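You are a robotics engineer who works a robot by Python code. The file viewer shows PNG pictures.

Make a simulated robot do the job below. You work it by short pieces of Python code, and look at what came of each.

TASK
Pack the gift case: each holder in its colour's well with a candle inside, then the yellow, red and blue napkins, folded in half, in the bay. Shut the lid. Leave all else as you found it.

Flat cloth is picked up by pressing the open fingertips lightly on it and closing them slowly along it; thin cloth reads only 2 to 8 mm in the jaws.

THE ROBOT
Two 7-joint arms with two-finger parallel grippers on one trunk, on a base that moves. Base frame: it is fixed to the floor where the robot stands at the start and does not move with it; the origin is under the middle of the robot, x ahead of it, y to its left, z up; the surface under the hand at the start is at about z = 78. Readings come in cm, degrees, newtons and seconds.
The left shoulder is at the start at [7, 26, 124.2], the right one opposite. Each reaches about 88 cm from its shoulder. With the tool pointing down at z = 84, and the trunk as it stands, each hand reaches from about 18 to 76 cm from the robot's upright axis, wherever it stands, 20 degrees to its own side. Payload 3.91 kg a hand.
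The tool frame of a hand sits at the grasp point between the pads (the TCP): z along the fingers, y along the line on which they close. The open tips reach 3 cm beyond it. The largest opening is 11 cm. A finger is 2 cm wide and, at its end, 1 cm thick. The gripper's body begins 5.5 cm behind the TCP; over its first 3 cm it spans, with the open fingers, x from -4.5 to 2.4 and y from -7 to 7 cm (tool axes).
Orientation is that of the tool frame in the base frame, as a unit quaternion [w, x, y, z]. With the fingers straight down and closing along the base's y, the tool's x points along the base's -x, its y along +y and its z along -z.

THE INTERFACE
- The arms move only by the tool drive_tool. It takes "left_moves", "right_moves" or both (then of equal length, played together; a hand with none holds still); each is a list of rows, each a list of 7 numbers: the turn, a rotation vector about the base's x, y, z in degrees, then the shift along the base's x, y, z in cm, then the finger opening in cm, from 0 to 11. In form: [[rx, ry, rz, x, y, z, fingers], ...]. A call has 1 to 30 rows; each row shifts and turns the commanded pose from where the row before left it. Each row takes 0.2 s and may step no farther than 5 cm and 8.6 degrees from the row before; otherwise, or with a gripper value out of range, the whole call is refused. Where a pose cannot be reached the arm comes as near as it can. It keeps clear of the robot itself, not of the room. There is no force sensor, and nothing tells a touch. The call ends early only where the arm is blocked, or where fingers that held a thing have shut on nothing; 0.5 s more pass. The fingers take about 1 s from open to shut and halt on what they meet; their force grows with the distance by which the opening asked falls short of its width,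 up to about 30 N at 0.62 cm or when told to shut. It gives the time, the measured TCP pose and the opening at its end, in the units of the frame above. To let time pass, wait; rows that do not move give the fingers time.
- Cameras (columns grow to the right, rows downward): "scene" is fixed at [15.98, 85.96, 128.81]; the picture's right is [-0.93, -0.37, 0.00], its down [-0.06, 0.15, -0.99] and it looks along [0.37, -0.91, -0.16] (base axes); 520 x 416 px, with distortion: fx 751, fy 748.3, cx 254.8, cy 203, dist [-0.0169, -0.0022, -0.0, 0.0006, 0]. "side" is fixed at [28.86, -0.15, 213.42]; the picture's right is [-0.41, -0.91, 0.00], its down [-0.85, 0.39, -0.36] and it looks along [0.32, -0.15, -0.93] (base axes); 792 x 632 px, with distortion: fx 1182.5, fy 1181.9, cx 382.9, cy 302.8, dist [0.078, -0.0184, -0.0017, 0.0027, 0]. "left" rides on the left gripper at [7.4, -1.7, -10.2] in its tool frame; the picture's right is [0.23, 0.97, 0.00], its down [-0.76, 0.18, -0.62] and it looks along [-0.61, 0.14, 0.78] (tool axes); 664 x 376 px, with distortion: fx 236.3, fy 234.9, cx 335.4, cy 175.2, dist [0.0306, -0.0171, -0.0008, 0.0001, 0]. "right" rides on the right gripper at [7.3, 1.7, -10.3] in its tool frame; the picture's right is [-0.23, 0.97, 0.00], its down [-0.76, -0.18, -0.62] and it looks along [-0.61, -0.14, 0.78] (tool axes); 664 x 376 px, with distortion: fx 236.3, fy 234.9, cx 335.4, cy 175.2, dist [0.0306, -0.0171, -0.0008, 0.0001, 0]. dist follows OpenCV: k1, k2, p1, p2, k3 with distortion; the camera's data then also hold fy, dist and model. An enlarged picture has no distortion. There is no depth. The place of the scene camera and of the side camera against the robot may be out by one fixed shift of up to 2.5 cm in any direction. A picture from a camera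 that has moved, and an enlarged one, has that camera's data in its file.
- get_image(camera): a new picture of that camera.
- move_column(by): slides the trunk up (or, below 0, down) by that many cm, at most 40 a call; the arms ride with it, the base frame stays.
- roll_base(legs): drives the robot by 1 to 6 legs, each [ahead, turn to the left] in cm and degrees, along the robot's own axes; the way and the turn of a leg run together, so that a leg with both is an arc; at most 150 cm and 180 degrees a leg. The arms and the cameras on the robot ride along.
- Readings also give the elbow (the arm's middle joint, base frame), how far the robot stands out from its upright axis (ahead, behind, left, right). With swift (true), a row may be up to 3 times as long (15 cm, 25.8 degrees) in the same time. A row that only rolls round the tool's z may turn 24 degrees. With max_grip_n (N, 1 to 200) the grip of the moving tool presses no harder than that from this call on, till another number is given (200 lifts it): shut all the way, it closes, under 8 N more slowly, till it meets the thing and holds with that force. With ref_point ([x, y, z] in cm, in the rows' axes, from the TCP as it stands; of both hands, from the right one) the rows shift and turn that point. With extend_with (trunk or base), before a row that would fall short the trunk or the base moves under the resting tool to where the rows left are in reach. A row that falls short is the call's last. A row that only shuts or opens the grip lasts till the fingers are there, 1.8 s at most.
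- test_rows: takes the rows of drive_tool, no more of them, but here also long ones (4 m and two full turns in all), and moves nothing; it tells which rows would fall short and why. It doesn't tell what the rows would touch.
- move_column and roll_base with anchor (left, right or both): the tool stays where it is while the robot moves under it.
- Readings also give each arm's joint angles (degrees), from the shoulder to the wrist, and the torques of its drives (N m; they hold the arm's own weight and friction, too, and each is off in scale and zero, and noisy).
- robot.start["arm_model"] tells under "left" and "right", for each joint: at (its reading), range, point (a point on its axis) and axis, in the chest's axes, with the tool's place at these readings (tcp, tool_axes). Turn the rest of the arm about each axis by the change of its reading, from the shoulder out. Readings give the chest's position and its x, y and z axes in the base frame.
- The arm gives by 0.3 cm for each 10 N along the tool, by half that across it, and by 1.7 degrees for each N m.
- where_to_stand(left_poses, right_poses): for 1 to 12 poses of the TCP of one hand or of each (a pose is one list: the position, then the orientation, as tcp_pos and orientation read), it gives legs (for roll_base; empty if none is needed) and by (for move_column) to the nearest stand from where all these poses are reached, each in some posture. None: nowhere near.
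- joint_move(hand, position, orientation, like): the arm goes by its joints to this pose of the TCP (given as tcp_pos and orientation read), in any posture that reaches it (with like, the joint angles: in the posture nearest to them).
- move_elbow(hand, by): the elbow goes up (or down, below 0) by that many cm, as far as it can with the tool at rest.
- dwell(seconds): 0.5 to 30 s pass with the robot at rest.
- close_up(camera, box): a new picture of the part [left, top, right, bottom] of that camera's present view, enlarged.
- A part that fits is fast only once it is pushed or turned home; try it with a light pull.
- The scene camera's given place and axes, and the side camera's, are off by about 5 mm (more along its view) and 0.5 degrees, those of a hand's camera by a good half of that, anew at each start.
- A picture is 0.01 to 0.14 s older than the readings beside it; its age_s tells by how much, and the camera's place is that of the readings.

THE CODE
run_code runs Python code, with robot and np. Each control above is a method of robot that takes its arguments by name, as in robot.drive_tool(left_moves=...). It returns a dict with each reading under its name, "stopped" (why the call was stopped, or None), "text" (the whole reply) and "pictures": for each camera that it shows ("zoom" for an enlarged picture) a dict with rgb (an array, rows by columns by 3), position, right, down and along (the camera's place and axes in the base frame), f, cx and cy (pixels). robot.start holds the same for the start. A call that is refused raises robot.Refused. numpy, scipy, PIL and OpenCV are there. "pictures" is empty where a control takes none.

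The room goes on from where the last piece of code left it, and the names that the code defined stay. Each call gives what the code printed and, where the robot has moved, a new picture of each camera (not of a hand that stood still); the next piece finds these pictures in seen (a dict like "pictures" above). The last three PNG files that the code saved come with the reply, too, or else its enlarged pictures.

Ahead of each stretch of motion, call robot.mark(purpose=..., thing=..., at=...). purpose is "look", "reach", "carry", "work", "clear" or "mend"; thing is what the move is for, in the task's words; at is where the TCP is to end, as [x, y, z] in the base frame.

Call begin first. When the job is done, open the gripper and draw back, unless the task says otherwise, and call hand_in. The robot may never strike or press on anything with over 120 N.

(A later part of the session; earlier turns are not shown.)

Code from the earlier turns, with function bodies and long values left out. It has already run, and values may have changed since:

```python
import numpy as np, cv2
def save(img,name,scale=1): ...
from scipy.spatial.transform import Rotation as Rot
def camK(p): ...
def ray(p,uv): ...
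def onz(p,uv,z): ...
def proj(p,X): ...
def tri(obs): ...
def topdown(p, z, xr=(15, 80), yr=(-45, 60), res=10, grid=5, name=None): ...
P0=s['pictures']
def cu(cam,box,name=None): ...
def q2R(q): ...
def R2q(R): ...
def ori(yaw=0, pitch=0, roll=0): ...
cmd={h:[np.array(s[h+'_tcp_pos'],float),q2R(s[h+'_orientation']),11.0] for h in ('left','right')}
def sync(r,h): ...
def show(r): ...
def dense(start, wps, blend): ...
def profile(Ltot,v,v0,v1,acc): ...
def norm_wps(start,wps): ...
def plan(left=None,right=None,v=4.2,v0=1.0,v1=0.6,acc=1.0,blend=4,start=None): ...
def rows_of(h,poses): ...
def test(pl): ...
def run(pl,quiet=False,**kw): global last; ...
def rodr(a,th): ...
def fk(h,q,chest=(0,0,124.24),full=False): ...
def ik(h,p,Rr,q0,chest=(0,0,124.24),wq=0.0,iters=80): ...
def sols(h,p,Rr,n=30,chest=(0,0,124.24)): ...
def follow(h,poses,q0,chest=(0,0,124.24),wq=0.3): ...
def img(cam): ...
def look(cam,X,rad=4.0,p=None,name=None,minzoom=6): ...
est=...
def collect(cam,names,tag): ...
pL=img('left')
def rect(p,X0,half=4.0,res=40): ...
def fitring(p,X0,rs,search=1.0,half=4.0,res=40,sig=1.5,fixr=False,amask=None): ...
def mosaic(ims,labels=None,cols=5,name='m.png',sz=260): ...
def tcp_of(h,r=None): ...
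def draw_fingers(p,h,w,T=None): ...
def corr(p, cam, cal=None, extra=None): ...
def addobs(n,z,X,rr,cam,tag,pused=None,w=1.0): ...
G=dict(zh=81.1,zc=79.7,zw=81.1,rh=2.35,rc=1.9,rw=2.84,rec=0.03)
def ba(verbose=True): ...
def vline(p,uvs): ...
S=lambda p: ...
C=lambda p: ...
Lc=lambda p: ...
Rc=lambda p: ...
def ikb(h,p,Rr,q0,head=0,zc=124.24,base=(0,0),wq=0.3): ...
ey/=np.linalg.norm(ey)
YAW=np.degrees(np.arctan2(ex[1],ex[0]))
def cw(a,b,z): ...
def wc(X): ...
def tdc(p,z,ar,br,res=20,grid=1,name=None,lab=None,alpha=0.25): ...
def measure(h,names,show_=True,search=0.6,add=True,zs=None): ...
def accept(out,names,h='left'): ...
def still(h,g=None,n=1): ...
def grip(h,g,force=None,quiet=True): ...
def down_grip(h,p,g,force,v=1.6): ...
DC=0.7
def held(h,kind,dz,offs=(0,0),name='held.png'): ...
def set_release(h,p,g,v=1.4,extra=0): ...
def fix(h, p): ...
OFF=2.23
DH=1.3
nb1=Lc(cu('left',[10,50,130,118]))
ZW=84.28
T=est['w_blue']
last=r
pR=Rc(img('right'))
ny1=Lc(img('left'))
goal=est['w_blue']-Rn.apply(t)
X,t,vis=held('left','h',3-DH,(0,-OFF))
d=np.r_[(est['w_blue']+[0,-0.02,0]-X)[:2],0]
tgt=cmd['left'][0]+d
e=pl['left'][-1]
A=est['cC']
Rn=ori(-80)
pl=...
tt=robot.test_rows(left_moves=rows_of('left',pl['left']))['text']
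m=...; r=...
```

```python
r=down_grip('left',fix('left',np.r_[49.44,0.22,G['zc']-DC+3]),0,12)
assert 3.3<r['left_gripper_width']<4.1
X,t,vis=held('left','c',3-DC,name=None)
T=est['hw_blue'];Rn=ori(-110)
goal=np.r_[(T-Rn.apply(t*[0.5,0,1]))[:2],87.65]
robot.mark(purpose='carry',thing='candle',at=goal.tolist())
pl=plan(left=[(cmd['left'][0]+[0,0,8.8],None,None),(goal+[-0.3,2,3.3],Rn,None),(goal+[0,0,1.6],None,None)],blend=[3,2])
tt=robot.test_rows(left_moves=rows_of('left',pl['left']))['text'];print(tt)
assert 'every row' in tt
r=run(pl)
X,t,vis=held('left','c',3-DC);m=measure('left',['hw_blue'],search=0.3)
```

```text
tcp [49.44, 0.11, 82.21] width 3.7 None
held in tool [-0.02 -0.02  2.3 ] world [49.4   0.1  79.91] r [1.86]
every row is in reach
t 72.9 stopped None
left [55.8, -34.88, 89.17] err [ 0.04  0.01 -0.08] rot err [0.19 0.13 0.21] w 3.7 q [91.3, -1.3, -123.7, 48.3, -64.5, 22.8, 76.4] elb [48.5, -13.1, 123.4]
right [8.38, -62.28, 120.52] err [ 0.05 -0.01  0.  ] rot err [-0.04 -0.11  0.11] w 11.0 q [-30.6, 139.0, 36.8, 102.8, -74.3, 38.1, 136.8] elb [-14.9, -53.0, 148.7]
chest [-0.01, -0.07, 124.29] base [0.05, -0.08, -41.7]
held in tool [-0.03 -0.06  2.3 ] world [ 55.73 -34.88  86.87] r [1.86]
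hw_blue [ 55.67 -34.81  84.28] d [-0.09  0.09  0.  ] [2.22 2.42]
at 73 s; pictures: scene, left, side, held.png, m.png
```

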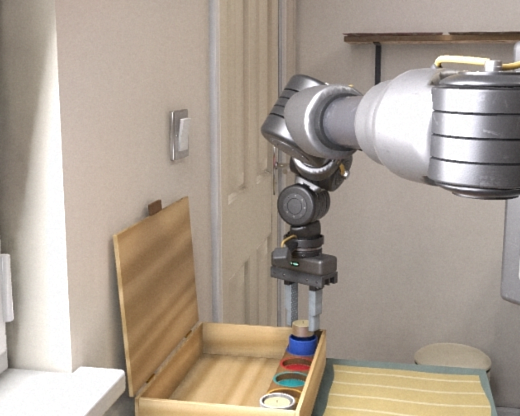

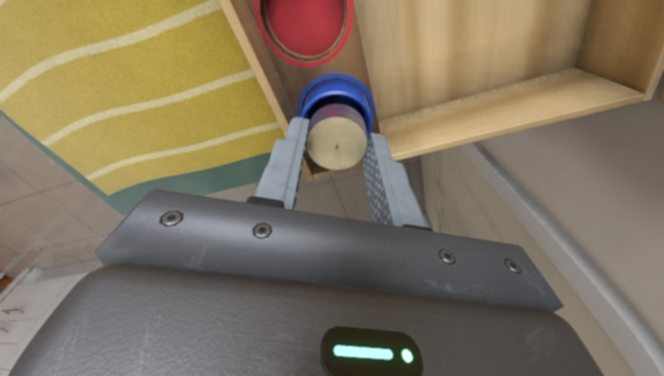

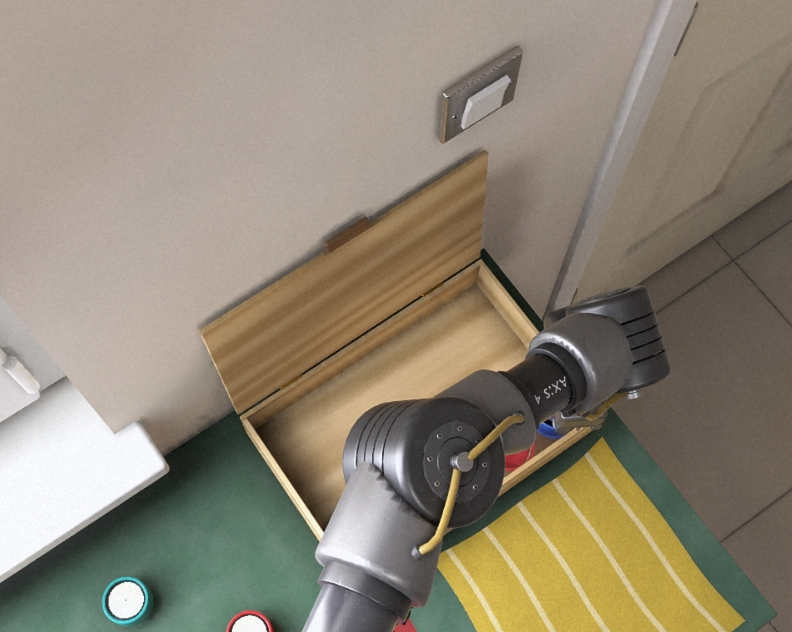

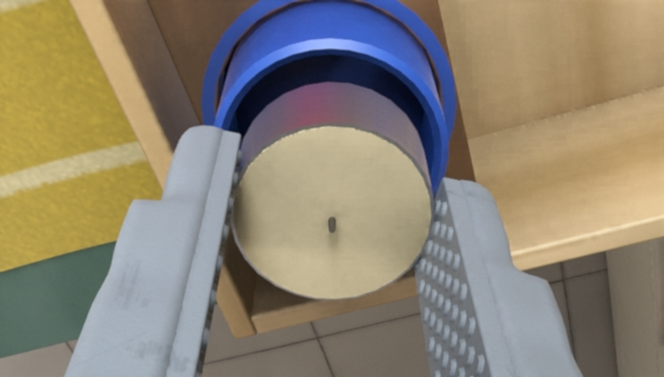

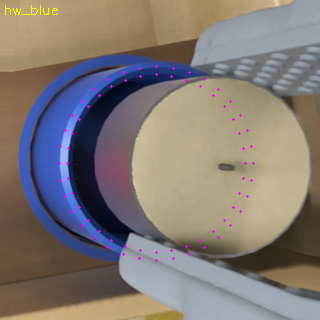

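```python
tgt=cmd['left'][0].copy();tgt[2]=87.7
r=set_release('left',tgt,4.5)
zchk=look('left',est['hw_blue'],4,name='a.png')
A=est['h_teal'];Rn=ori(-15)
pl=plan(left=[(cmd['left'][0]+[0,0,3],None,4.5),([54,12,90.5],ori(-20),6.6),([A[0],A[1],88],Rn,None),([A[0],A[1],85.6],None,None)],blend=[2,3,1.5])
tt=robot.test_rows(left_moves=rows_of('left',pl['left']))['text'];print(len(pl['left']),tt)
if 'every row' in tt:
    robot.mark(purpose='reach',thing='teal holder',at=[*A[:2],83.1])
    r=run(pl)
    m=measure('left',['h_teal'],search=0.3)
```

```text
tcp [55.81, -34.85, 87.65] width 4.48 None
18 every row is in reach
t 78.6 stopped None
left [56.82, 17.75, 85.58] err [ 0.09  0.17 -0.02] rot err [-0.33  0.16  0.07] w 6.58 q [86.6, 84.4, -115.6, 119.5, -64.2, -13.9, 148.8] elb [52.3, 38.3, 122.6]
right [8.39, -62.2, 120.55] err [0.06 0.07 0.03] rot err [-0.15 -0.07  0.11] w 11.0 q [-30.5, 139.2, 36.4, 102.9, -73.9, 38.3, 136.9] elb [-14.8, -53.0, 148.8]
chest [0.01, -0.0, 124.3] base [0.05, -0.08, -41.7]
h_teal [56.71 17.55 81.4 ] d [-0.02 -0.03  0.  ] [2.18 2.5 ]
at 79 s; pictures: scene, left, side, a.png, m.png
```

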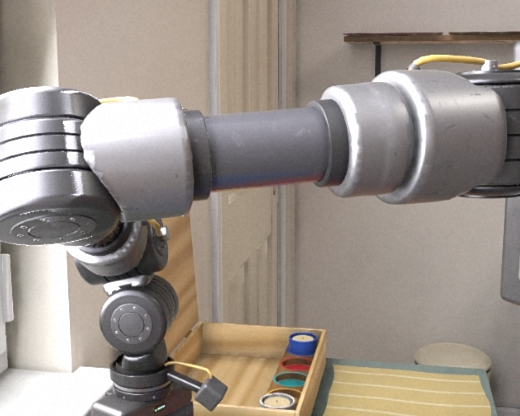

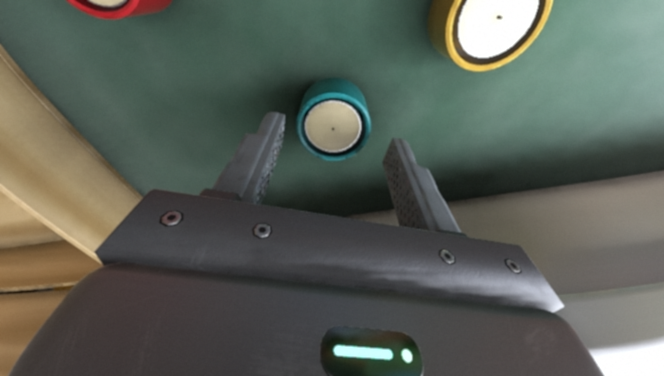

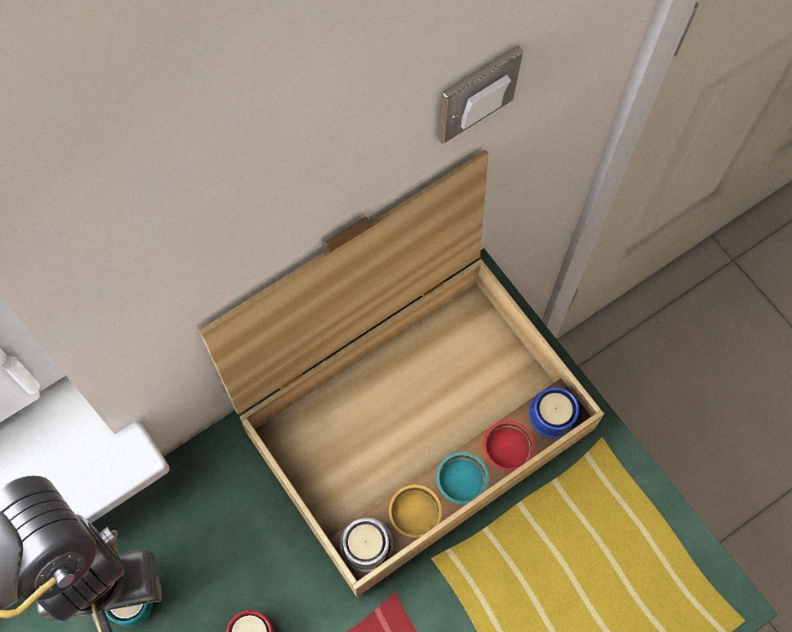

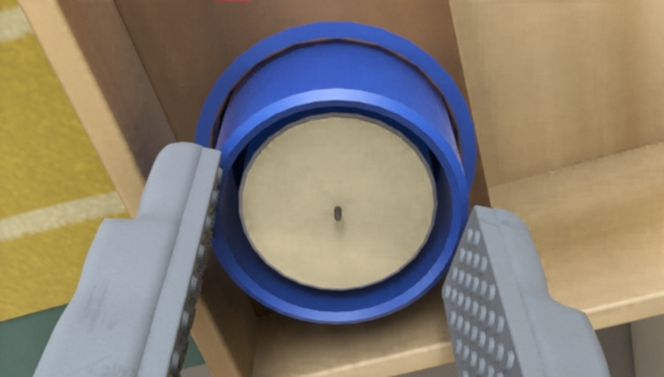

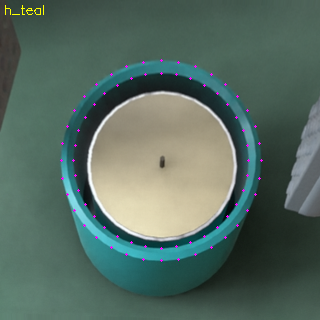

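```python
def fix(h,p,k=0.6):
    e=np.array(last[h+'_tcp_pos'])-cmd[h][0];return np.array(p,float)-k*e*[1,1,0]
DH=1.4
def carry_holder(col,yaw,via=None):
    global X,t,m,r
    goal=np.r_[m['h_'+col][0][:2],G['zh']-DH+3]
    r=down_grip('left',fix('left',goal),0,15)
    assert 4.6<r['left_gripper_width']<5.2
    X,t,vis=held('left','h',3-DH,name=None)
    Rn=ori(yaw);goal=est['w_'+col]-Rn.apply(t);goal[2]=ZW-DH+3
    robot.mark(purpose='carry',thing=col+' holder',at=goal.tolist())
    st=cmd['left'][0]
    pl=plan(left=[(st+[-0.5,0,9.3],None,None),(goal+[0,0.5,6.5],Rn,None),(goal+[0,0,4.0],None,None)],blend=[3,2])
    tt=robot.test_rows(left_moves=rows_of('left',pl['left']))['text'];print(len(pl['left']),tt)
    assert 'every row' in tt
    r=run(pl)
    X,t,vis=held('left','h',3-DH);m=measure('left',['w_'+col]+[n for n in('w_red','w_yellow') if col=='teal'],search=0.4)
carry_holder('teal',-155)
```

```text
tcp [56.74, 17.53, 82.97] width 4.93 None
held in tool [0.01 0.04 1.6 ] world [56.74 17.56 81.37] r [2.19 2.51]
24 every row is in reach
t 86.1 stopped None
left [53.42, -21.76, 89.71] err [ 0.06  0.1  -0.17] rot err [-0.02  0.11  0.29] w 4.93 q [95.0, 22.4, -116.0, 92.5, -65.7, 3.6, 46.9] elb [57.3, -0.5, 125.8]
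right [8.43, -62.25, 120.53] err [0.1  0.02 0.01] rot err [-0.11  0.04  0.11] w 11.0 q [-30.1, 139.5, 36.1, 102.6, -73.8, 38.7, 136.6] elb [-14.8, -52.8, 148.7]
chest [0.05, -0.04, 124.02] base [0.05, -0.08, -41.7]
held in tool [-0.04 -0.03  1.6 ] world [ 53.37 -21.75  88.11] r [2.19 2.5 ]
w_teal [ 53.28 -21.95  81.93] d [-0.11 -0.06  0.  ] [2.68 3.  ]
w_red [ 54.47 -28.49  81.93] d [-0.1 -0.1  0. ] [2.67 2.99]
w_yellow [ 52.1  -15.41  81.93] d [-0.1  -0.01  0.  ] [2.67 2.99]
at 86 s; pictures: scene, left, side, held.png, m.png
```

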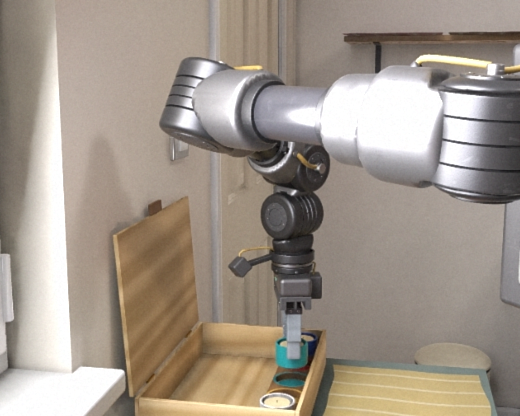

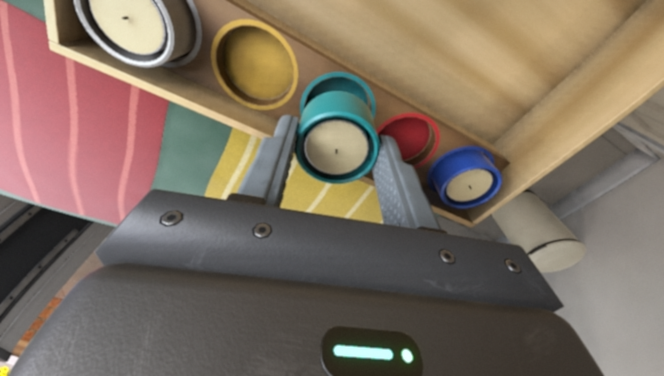

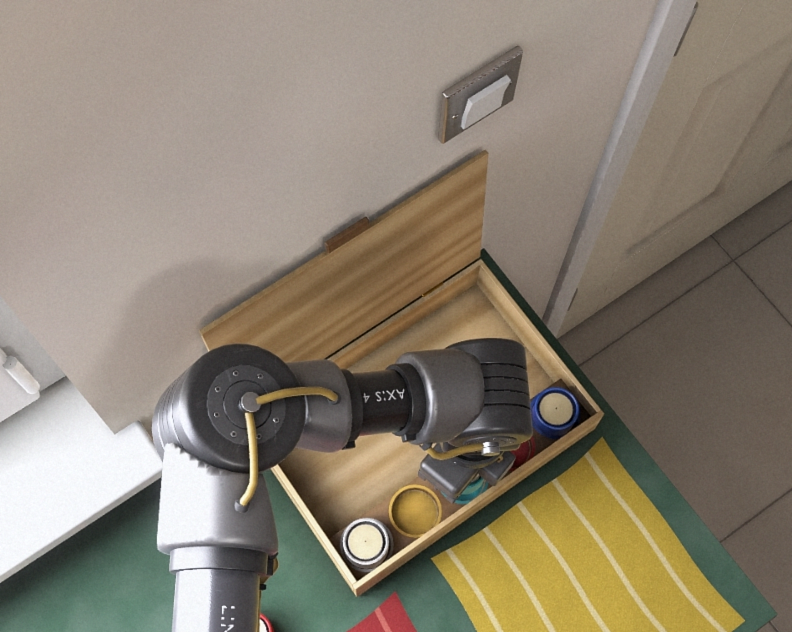

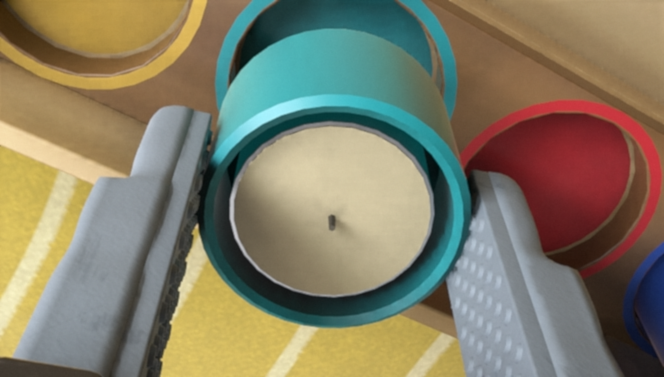

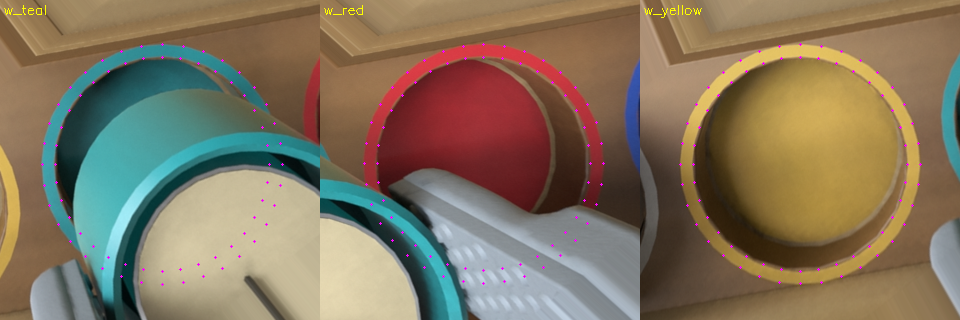

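```python
def seat(col,g=5.6,bias=(0.03,0.01,0)):
    global r,m
    e=np.array(last['left_tcp_pos'])-cmd['left'][0]
    d=np.r_[(m['w_'+col][0]+bias-X+0.4*e)[:2],0];print('corr',d)
    tgt=cmd['left'][0]+d;tgt[2]=ZW-DH+3-0.06
    pl=plan(left=[(tgt+[0,0,2.0],None,None),(tgt,None,None)],v=1.5,v0=0.8,v1=0.3,acc=0.5,blend=1)
    r=run(pl)
    Xh,th,_=held('left','h',3-DH,name=None)
    ok=abs(r['left_tcp_pos'][2]-tgt[2])<0.25
    if ok:
        grip('left',g)
        est['hw_'+col]=np.r_[est['w_'+col][:2],ZW]
        m=measure('left',['hw_'+col],search=0.3,show_=False);save(m['hw_'+col][2]['rgb'],'a.png')
    return ok
def reach_holder(col,yaw,g0=5.6):
    global r,m
    A=est['h_'+col];Rn=ori(yaw)
    pl=plan(left=[(cmd['left'][0]+[0,0,4.8],None,g0),([A[0]+0.3,A[1]-1.5,90.3],Rn,6.6),([A[0],A[1],85.6],None,None)],blend=[1.8,2.5])
    tt=robot.test_rows(left_moves=rows_of('left',pl['left']))['text'];print(len(pl['left']),tt)
    assert 'every row' in tt
    robot.mark(purpose='reach',thing=col+' holder',at=[*A[:2],83.0])
    r=run(pl)
    m=measure('left',['h_'+col],search=0.3)
if seat('teal') and abs(m['hw_teal'][1][1]-2.51)<0.05: reach_holder('red',-160)
```

```text
corr [-0.03 -0.15  0.  ]
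t 87.4 stopped None
left [53.39, -21.9, 85.88] err [0.06 0.11 0.06] rot err [-0.02  0.11  0.29] w 4.93 q [90.6, 21.3, -117.0, 88.6, -63.2, 1.3, 44.6] elb [57.0, -1.2, 123.0]
right [8.34, -62.2, 120.56] err [0.01 0.07 0.04] rot err [-0.04 -0.11  0.11] w 11.0 q [-30.1, 139.5, 36.1, 102.6, -73.8, 38.7, 136.7] elb [-14.8, -52.8, 148.7]
chest [-0.05, 0.01, 124.04] base [0.05, -0.08, -41.7]
held in tool [-0.05 -0.04  1.6 ] world [ 53.32 -21.89  84.28] r [2.19 2.51]
width [5.63] None
hw_teal [ 53.3  -21.9   84.28] d [-0.09 -0.01  0.  ] [2.2  2.51]
12 every row is in reach
t 91.1 stopped None
left [47.72, 6.83, 85.48] err [ 0.03  0.2  -0.12] rot err [ 0.15 -0.21  0.04] w 6.61 q [87.8, 61.4, -122.3, 135.0, -65.2, -24.3, 40.5] elb [59.0, 25.0, 121.8]
right [8.41, -62.22, 120.54] err [0.08 0.05 0.02] rot err [-0.15 -0.07  0.11] w 11.0 q [-30.3, 139.3, 36.1, 102.8, -73.7, 38.5, 136.9] elb [-14.8, -52.9, 148.8]
chest [0.02, -0.01, 124.21] base [0.05, -0.08, -41.7]
h_red [47.62  6.61 81.4 ] d [-0.06 -0.02  0.  ] [2.18 2.5 ]
at 91 s; pictures: scene, left, side, a.png, m.png
```

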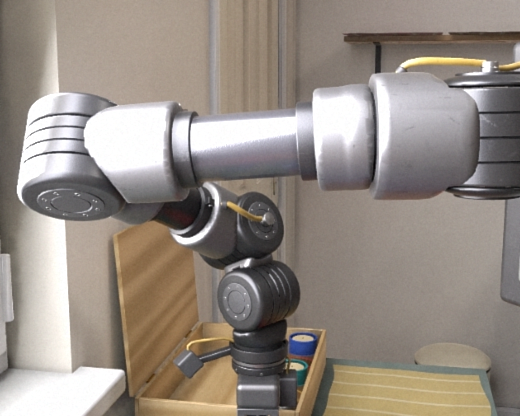

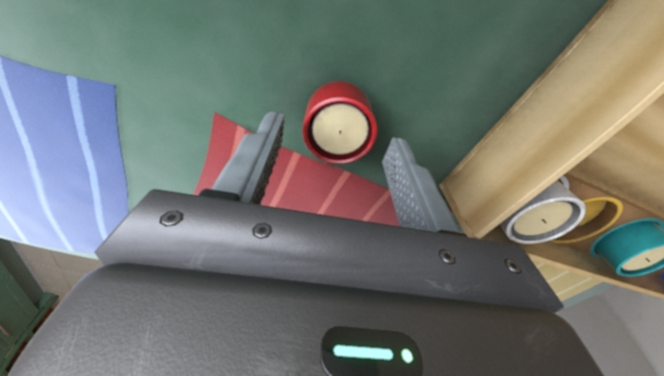

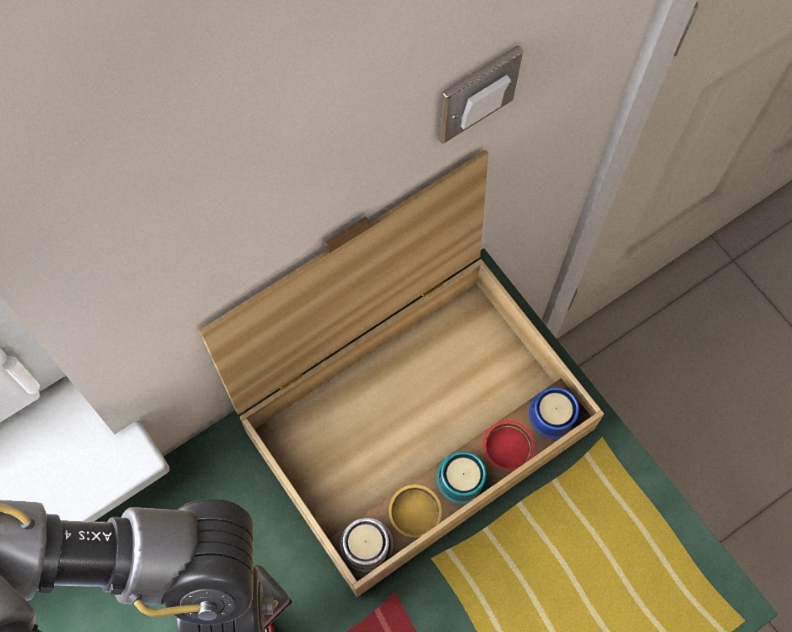

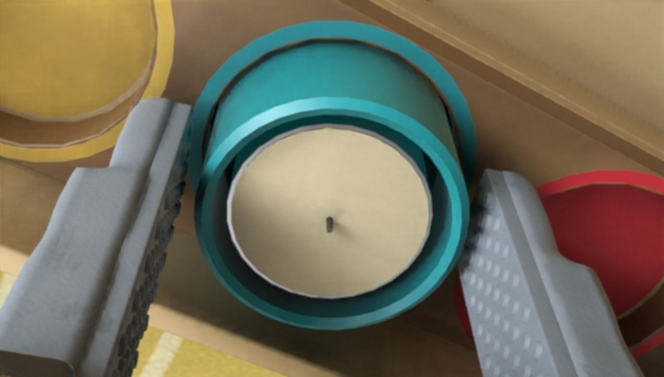

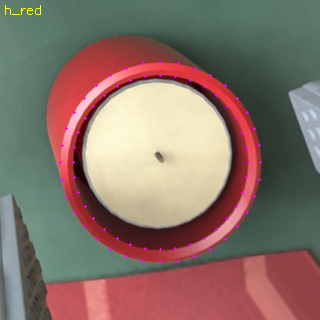

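```python
nb2=Lc(cu('left',[60,50,180,118],'nb2.png'));nr2=Lc(cu('left',[160,80,280,148]));nb2b=Lc(img('left'))
carry_holder('red',YAW-180)
```

```text
tcp [47.63, 6.59, 82.89] width 4.87 None
held in tool [-0.06 -0.02  1.6 ] world [47.57  6.6  81.29] r [2.21 2.52]
14 every row is in reach
t 96.6 stopped None
left [54.68, -28.26, 89.71] err [ 0.05  0.14 -0.17] rot err [-0.09 -0.24  0.17] w 4.87 q [92.6, 13.0, -114.3, 74.1, -67.7, 8.5, 24.5] elb [54.4, -6.0, 124.6]
right [8.44, -62.22, 120.55] err [0.11 0.05 0.03] rot err [-0.15 -0.07  0.11] w 11.0 q [-30.2, 139.4, 36.1, 102.8, -73.7, 38.5, 136.8] elb [-14.8, -52.9, 148.8]
chest [0.05, -0.01, 124.19] base [0.05, -0.08, -41.7]
held in tool [-0.07 -0.01  1.6 ] world [ 54.62 -28.27  88.11] r [2.2  2.51]
w_red [ 54.43 -28.44  81.93] d [-0.14 -0.04  0.  ] [2.67 3.  ]
at 97 s; pictures: scene, left, side, nb2.png, held.png, m.png
```

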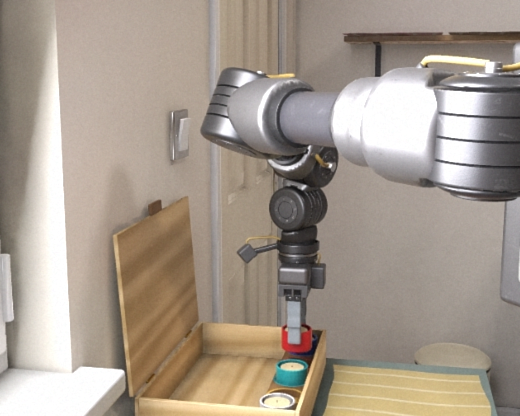

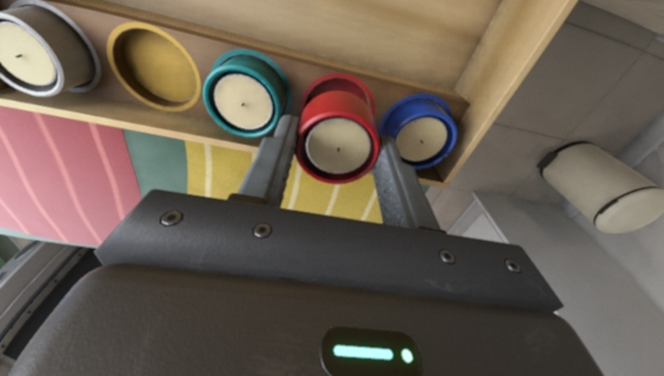

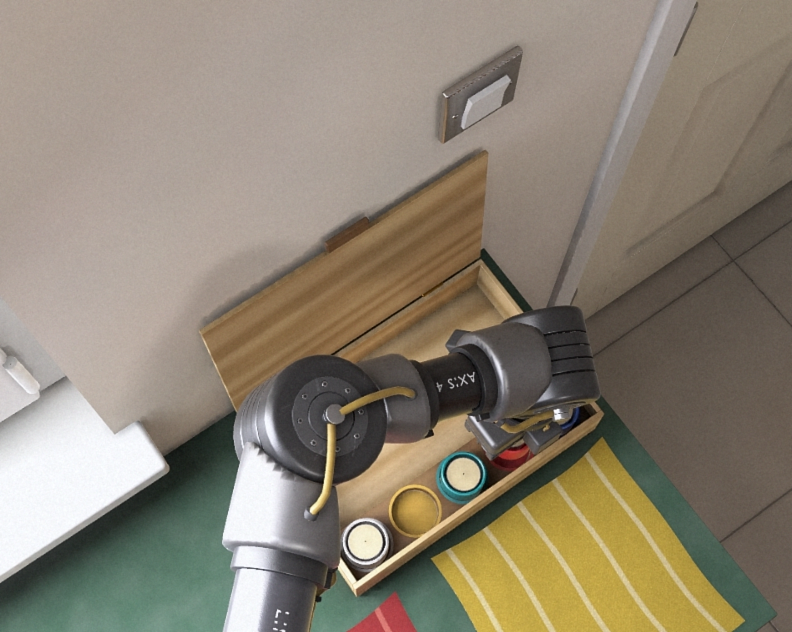

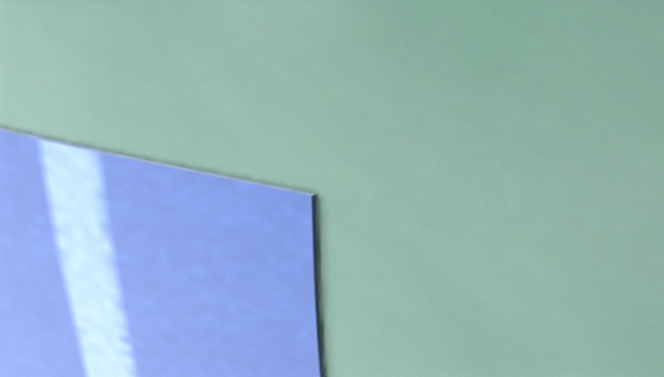

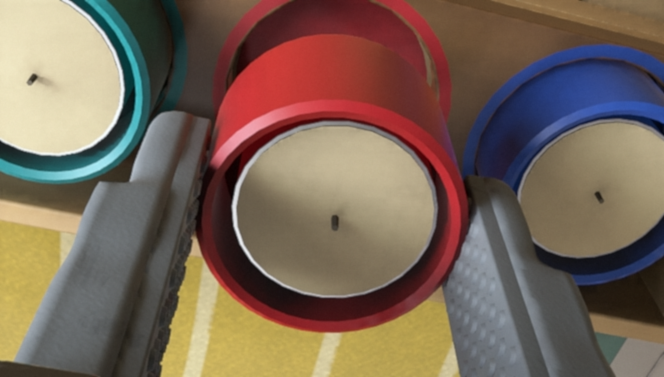

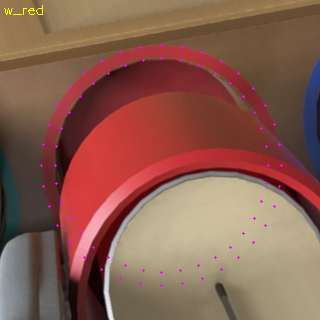

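```python
print('blue napkin corner',tri([(nb1,(259,250)),(nb2,(315,195))]))
e=np.array(last['left_tcp_pos'])-cmd['left'][0]
ok=seat('red',g=5.45,bias=np.array([0.03,0.01,0])-0.3*e*[1,1,0])
if ok and abs(m['hw_red'][1][1]-2.51)<0.05: reach_holder('yellow',-125,g0=5.45)
```

```text
blue napkin corner (array([40.61, 21.3 , 78.05]), [0.04, 0.04])
corr [-0.15 -0.14  0.  ]
t 97.8 stopped None
left [54.52, -28.42, 85.81] err [ 0.04  0.13 -0.01] rot err [-0.08 -0.35  0.17] w 4.87 q [88.8, 11.3, -116.9, 70.3, -63.8, 7.4, 23.3] elb [53.7, -6.9, 122.2]
right [8.38, -62.24, 120.54] err [0.05 0.03 0.02] rot err [-0.04 -0.11  0.11] w 11.0 q [-30.5, 139.2, 36.1, 103.1, -73.5, 38.1, 137.1] elb [-14.8, -53.0, 148.9]
chest [-0.01, -0.03, 124.46] base [0.05, -0.08, -41.7]
held in tool [-0.07 -0.01  1.6 ] world [ 54.45 -28.42  84.21] r [2.21 2.53]
width [5.46] None
hw_red [ 54.49 -28.4   84.28] d [-0.07 -0.01  0.  ] [2.19 2.51]
18 every row is in reach
t 102.5 stopped None
left [50.85, 26.18, 85.51] err [ 0.05  0.12 -0.09] rot err [ 0.15  0.21 -0.23] w 6.66 q [88.6, 101.3, -120.4, 127.3, -63.7, -18.3, 28.3] elb [44.1, 46.0, 122.7]
right [8.4, -62.2, 120.57] err [0.07 0.07 0.05] rot err [-0.15 -0.07  0.11] w 11.0 q [-30.2, 139.4, 36.1, 102.7, -73.8, 38.6, 136.7] elb [-14.8, -52.8, 148.7]
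chest [0.02, 0.01, 124.1] base [0.05, -0.08, -41.7]
h_yellow [50.74 26.02 81.4 ] d [-0.06 -0.04  0.  ] [2.18 2.5 ]
at 103 s; pictures: scene, left, side, a.png, m.png
```

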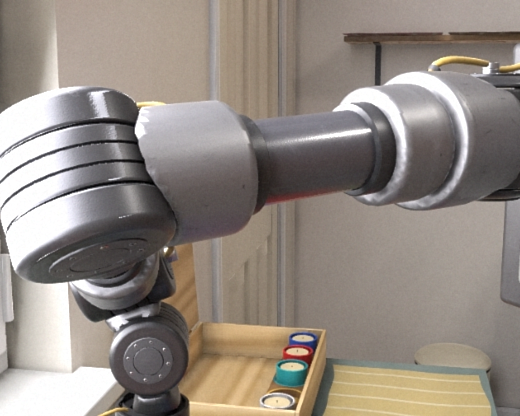

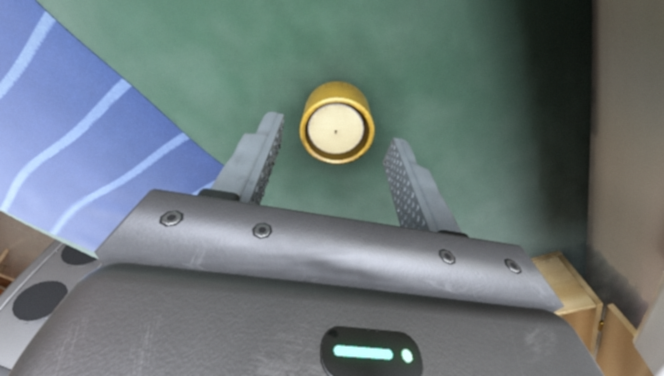

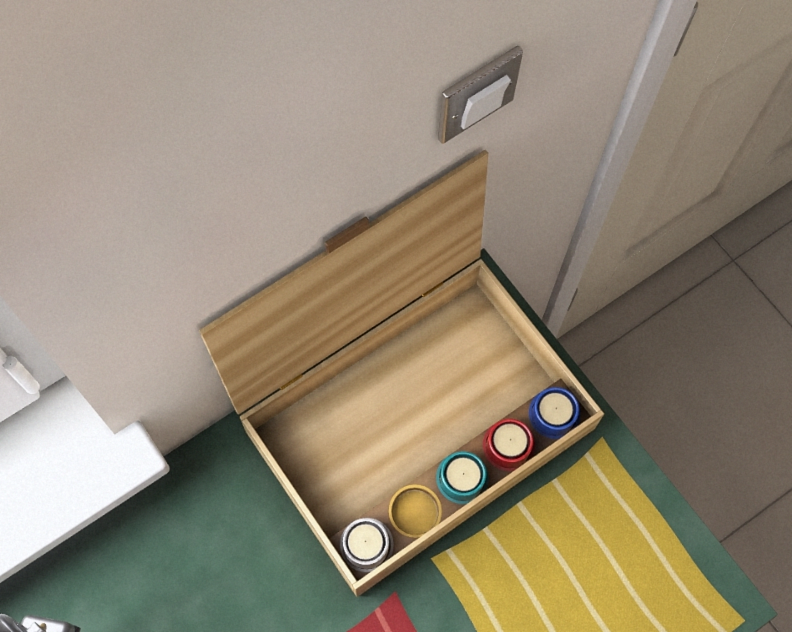

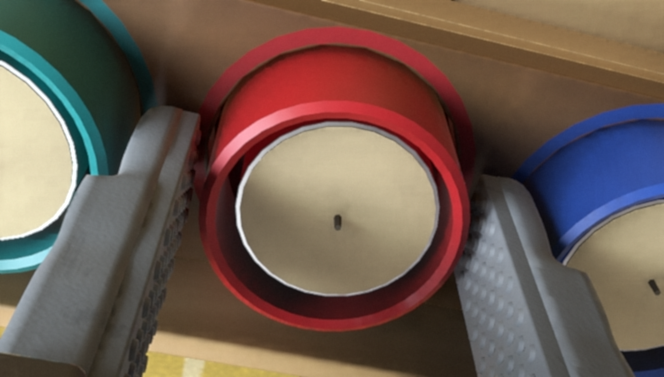

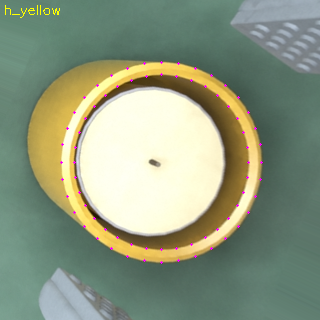

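```python
nb3=Lc(img('left'))
est['w_yellow']=est['w_yellow']+[-0.1,-0.1,0]
carry_holder('yellow',YAW-180)
```

```text
tcp [50.68, 26.12, 82.94] width 4.84 None
held in tool [-0.16 -0.05  1.6 ] world [50.54 26.02 81.34] r [2.2  2.51]
15 every row is in reach
t 108.3 stopped None
left [52.24, -15.44, 89.73] err [-0.03  0.08 -0.15] rot err [-0.1  -0.12  0.05] w 4.84 q [93.1, 31.7, -112.4, 105.9, -69.3, -3.2, 35.3] elb [59.3, 5.2, 124.9]
right [8.44, -62.22, 120.55] err [0.11 0.05 0.03] rot err [-0.15 -0.07  0.11] w 11.0 q [-30.2, 139.4, 35.9, 102.9, -73.4, 38.5, 136.9] elb [-14.8, -52.9, 148.9]
chest [0.05, -0.01, 124.26] base [0.05, -0.08, -41.7]
held in tool [-0.2  -0.03  1.6 ] world [ 52.04 -15.45  88.13] r [2.19 2.51]
w_yellow [ 52.1  -15.43  81.93] d [-0.    0.08  0.  ] [2.68 2.99]
at 108 s; pictures: scene, left, side, held.png, m.png
```

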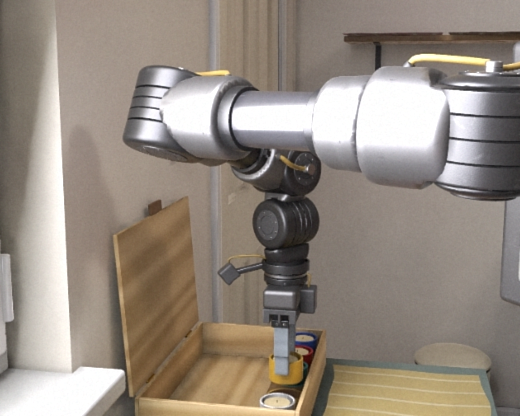

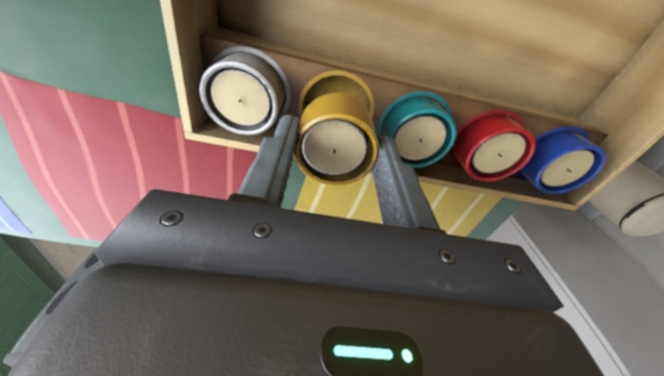

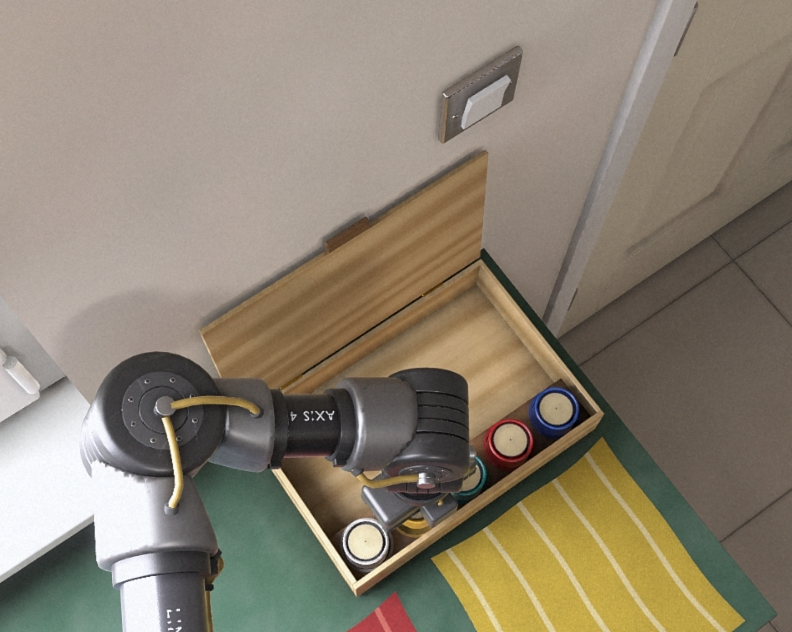

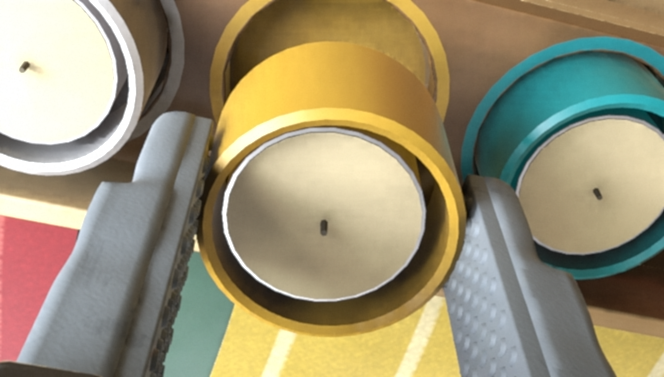

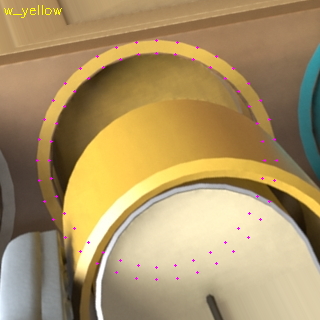

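```python
nr3=Lc(img('left'))
e=np.array(last['left_tcp_pos'])-cmd['left'][0]
ok=seat('yellow',g=5.45,bias=np.array([0.03,0.01,0])-0.3*e*[1,1,0])
pS=S(img('side'))
a=tdc(S(P0['side']),78.05,(-34,0),(-22,10),res=18,grid=2)
b=tdc(ny1,78.05,(-34,0),(-22,10),res=18,grid=2)
save(np.hstack([a,b]),'b.png')
a=tdc(Lc(pL),78.05,(-34,0),(8,72),res=18,grid=2,name='c.png')
```

```text
corr [0.09 0.04 0.  ]
t 109.5 stopped None
left [52.36, -15.36, 85.87] err [-0.    0.12  0.05] rot err [ 0.01 -0.11  0.05] w 4.84 q [89.4, 30.6, -115.1, 102.4, -65.2, -5.9, 32.8] elb [59.1, 4.6, 122.6]
right [8.38, -62.22, 120.56] err [0.05 0.05 0.04] rot err [-0.15 -0.07  0.11] w 11.0 q [-30.2, 139.4, 35.9, 102.9, -73.4, 38.5, 136.9] elb [-14.8, -52.8, 148.9]
chest [-0.01, -0.01, 124.24] base [0.05, -0.08, -41.7]
held in tool [-0.21 -0.03  1.6 ] world [ 52.15 -15.37  84.27] r [2.19 2.51]
width [5.46] None
hw_yellow [ 52.17 -15.37  84.28] d [0.06 0.14 0.  ] [2.19 2.51]
at 110 s; pictures: scene, left, side, a.png, b.png, c.png
```

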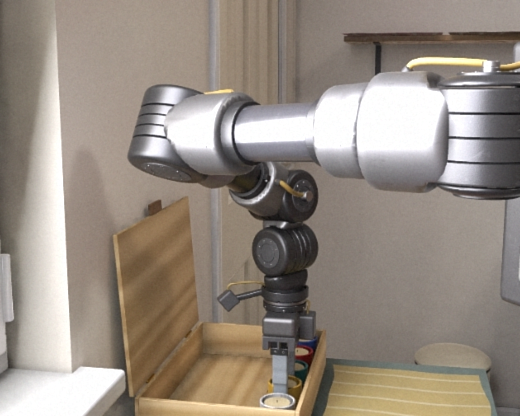

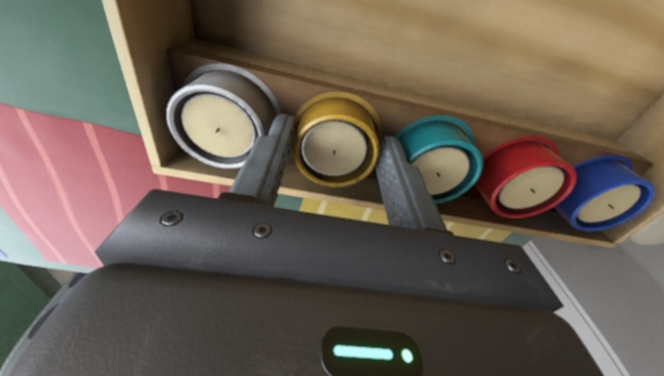

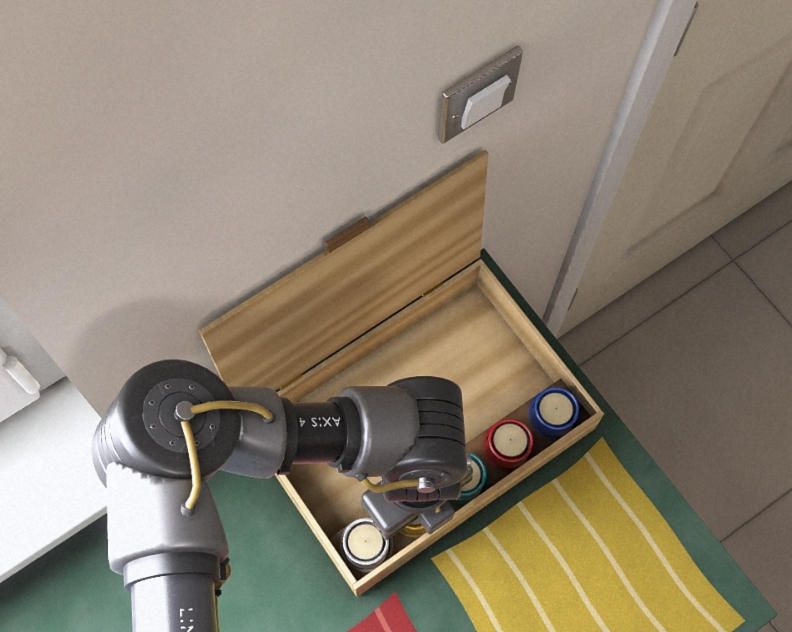

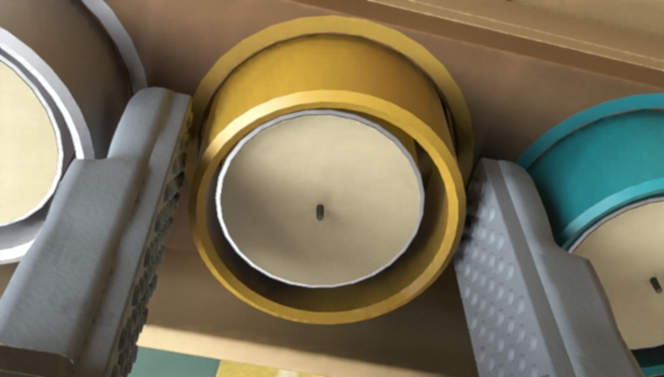

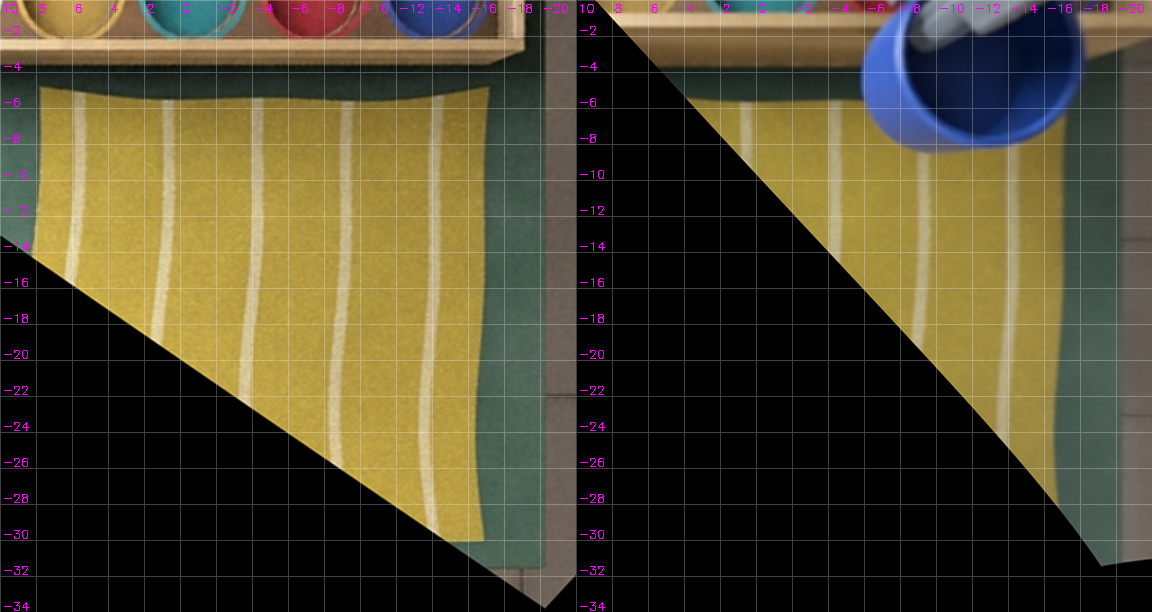

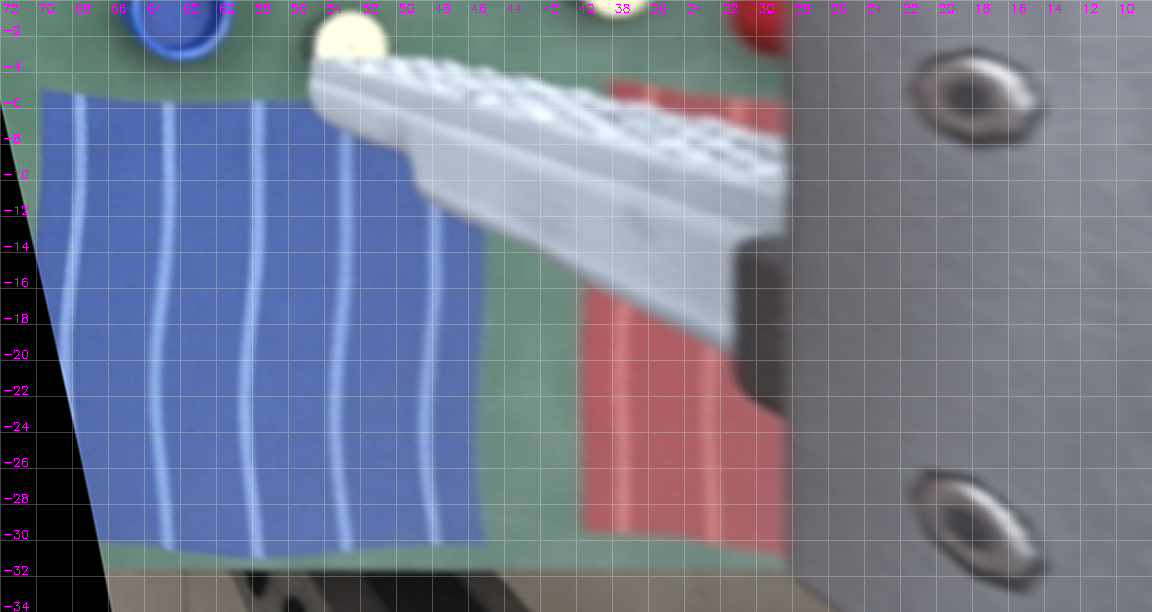

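```python
pl_=Lc(img('left'));P,Rr=tcp_of('left')
def on_tool_x(p,uv,x,T):
    c,v=ray(p,uv);c=T[1].inv().apply(c-T[0]);v=T[1].inv().apply(v);t=(x-c[0])/v[:,0];return c+v*t[:,None]
print('rail',on_tool_x(pl_,[(152,190),(96,252),(518,243),(564,307)],2.4,(P,Rr)))
la=look('side',cw(21.5,17,108),3,img('side'));
lt1=S(cu('side',[170,300,250,364],'a.png'));lt2=S(cu('side',[440,130,520,194]));lt3=C(cu('scene',[150,180,220,236],'b.png'))
save(np.hstack([cv2.resize(lt2['rgb'],(521,416)),lt3['rgb'][:416]]),'b.png')
ZT=78.0
def hand_ori(h,tilt=0,yaw=None):
    y=YAW if yaw is None else yaw
    return Rot.from_rotvec(np.radians(tilt)*ey)*ori(y-90 if h=='left' else y+90)
def tcp_from_tip(tip,Rr): return np.array(tip)-Rr.apply([0,0,3])
for head in (-8,-11,-14,25):
    print('heading',head)
    L=[('yellow',-17.8,-3.9,78,0),('red',-17.7,26.5,78,0),('bay0',17.5,0,89,28),('bay0hi',16,0,98,28),('bay1',8.5,0,80,20)] if head<0 else [('blue',-17.8,58,78,0),('bluehi',-17.8,58,97,0)]
    for nm,a,b,z,tl in L:
        o=[]
        for h,sg in(('left',1),('right',-1)):
            Rr=hand_ori(h,tl);q,e,el=ikb(h,tcp_from_tip(cw(a,b+sg*8.5,z),Rr),Rr,[88,20,-115,80,-65,0,80],head)
            o.append(f'{q.round(0)} e={e:.2f} el={el.round(0)}')
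        print(' ',nm,*o)
```

```text
rail [[ 2.4  -5.38 -5.77]
 [ 2.4  -5.38 -7.54]
 [ 2.4   5.2  -5.63]
 [ 2.4   5.22 -7.55]]
heading -8
  yellow [ 68. -23. -98.  66. -82. -19. 107.] e=0.81 el=[ 39.   3. 111.] [  77.   46. -107.  109.  -67.  -17.   43.] e=0.00 el=[ 27. -56. 117.]
  red [  79.    9. -123.  131.  -70.  -31.  138.] e=0.00 el=[ 47.  23. 115.] [  80.   -2. -117.  112.  -69.  -19.   94.] e=0.00 el=[ 40. -28. 116.]
  bay0 [  89.  -14. -146.   23.    0.   87.  126.] e=13.66 el=[ 45.   9. 121.] [  90.   -3. -147.   20.   16.   99.   97.] e=21.85 el=[ 41. -29. 121.]
  bay0hi [  94.  -14. -147.   19.    2.   96.  130.] e=10.03 el=[ 45.   9. 124.] [  90.   -9. -147.    2.    6.  114.   87.] e=20.28 el=[ 41. -24. 122.]
  bay1 [  81.  -22. -146.   22.  -40.   70.   94.] e=7.65 el=[ 42.   4. 117.] [  87.  -11. -147.   25.  -26.   76.   57.] e=22.40 el=[ 41. -23. 119.]
heading -11
  yellow [  75.  -22. -108.   71.  -74.   -9.  116.] e=0.00 el=[ 40.   1. 114.] [  78.   42. -108.  107.  -67.  -16.   42.] e=0.00 el=[ 26. -55. 117.]
  red [  78.   11. -125.  133.  -70.  -33.  141.] e=0.00 el=[ 49.  22. 115.] [  80.   -5. -116.  109.  -69.  -18.   91.] e=0.00 el=[ 39. -28. 116.]
  bay0 [  82.  -14. -147.    5.    1.   98.  128.] e=12.55 el=[ 45.   7. 116.] [  84.  -12. -147.    2.    4.  107.   86.] e=23.11 el=[ 39. -25. 118.]
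  bay0hi [  93.  -10. -147.   19.    8.   96.  137.] e=9.12 el=[ 47.   9. 124.] [  90.  -12. -147.    2.    5.  113.   86.] e=21.11 el=[ 40. -24. 122.]
  bay1 [  86.  -16. -147.   34.  -15.   66.  117.] e=10.90 el=[ 44.   5. 119.] [  86.  -14. -147.   22.  -25.   78.   57.] e=23.37 el=[ 39. -23. 119.]
heading -14
  yellow [  76.  -19. -109.   75.  -73.  -10.  120.] e=0.00 el=[ 42.   1. 115.] [  79.   38. -109.  104.  -67.  -15.   40.] e=0.00 el=[ 26. -55. 117.]
  red [  78.   12. -126.  136.  -70.  -35.  145.] e=0.00 el=[ 50.  20. 115.] [  80.   -7. -116.  106.  -69.  -17.   88.] e=0.00 el=[ 38. -29. 116.]
  bay0 [  86.   -3. -147.   22.   26.   91.  151.] e=11.46 el=[ 48.  11. 119.] [  93.  -10. -147.   24.    7.   94.   88.] e=24.61 el=[ 38. -28. 124.]
  bay0hi [  92.   -6. -147.   20.   15.   97.  144.] e=8.47 el=[ 48.   9. 123.] [  91.  -15. -147.    3.    4.  113.   85.] e=22.01 el=[ 38. -24. 122.]
  bay1 [  86.  -13. -146.   36.  -34.   60.  102.] e=4.49 el=[ 46.   5. 119.] [  85.  -16. -147.   20.  -62.   68.   23.] e=13.62 el=[ 38. -24. 118.]
heading 25
  blue [  77.   40. -111.  118.  -68.  -22.   61.] e=0.00 el=[ 13.  59. 116.] [  76.  -18. -111.   87.  -73.  -12.  121.] e=0.00 el=[ 42.   7. 115.]
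  bluehi [ 112.   40. -116.  136.  -70.    3.   78.] e=0.00 el=[ 12.  59. 134.] [ 109.  -18. -104.  105.  -66.   13.  138.] e=0.00 el=[ 41.   7. 135.]
at 110 s; pictures: a.png, b.png
```

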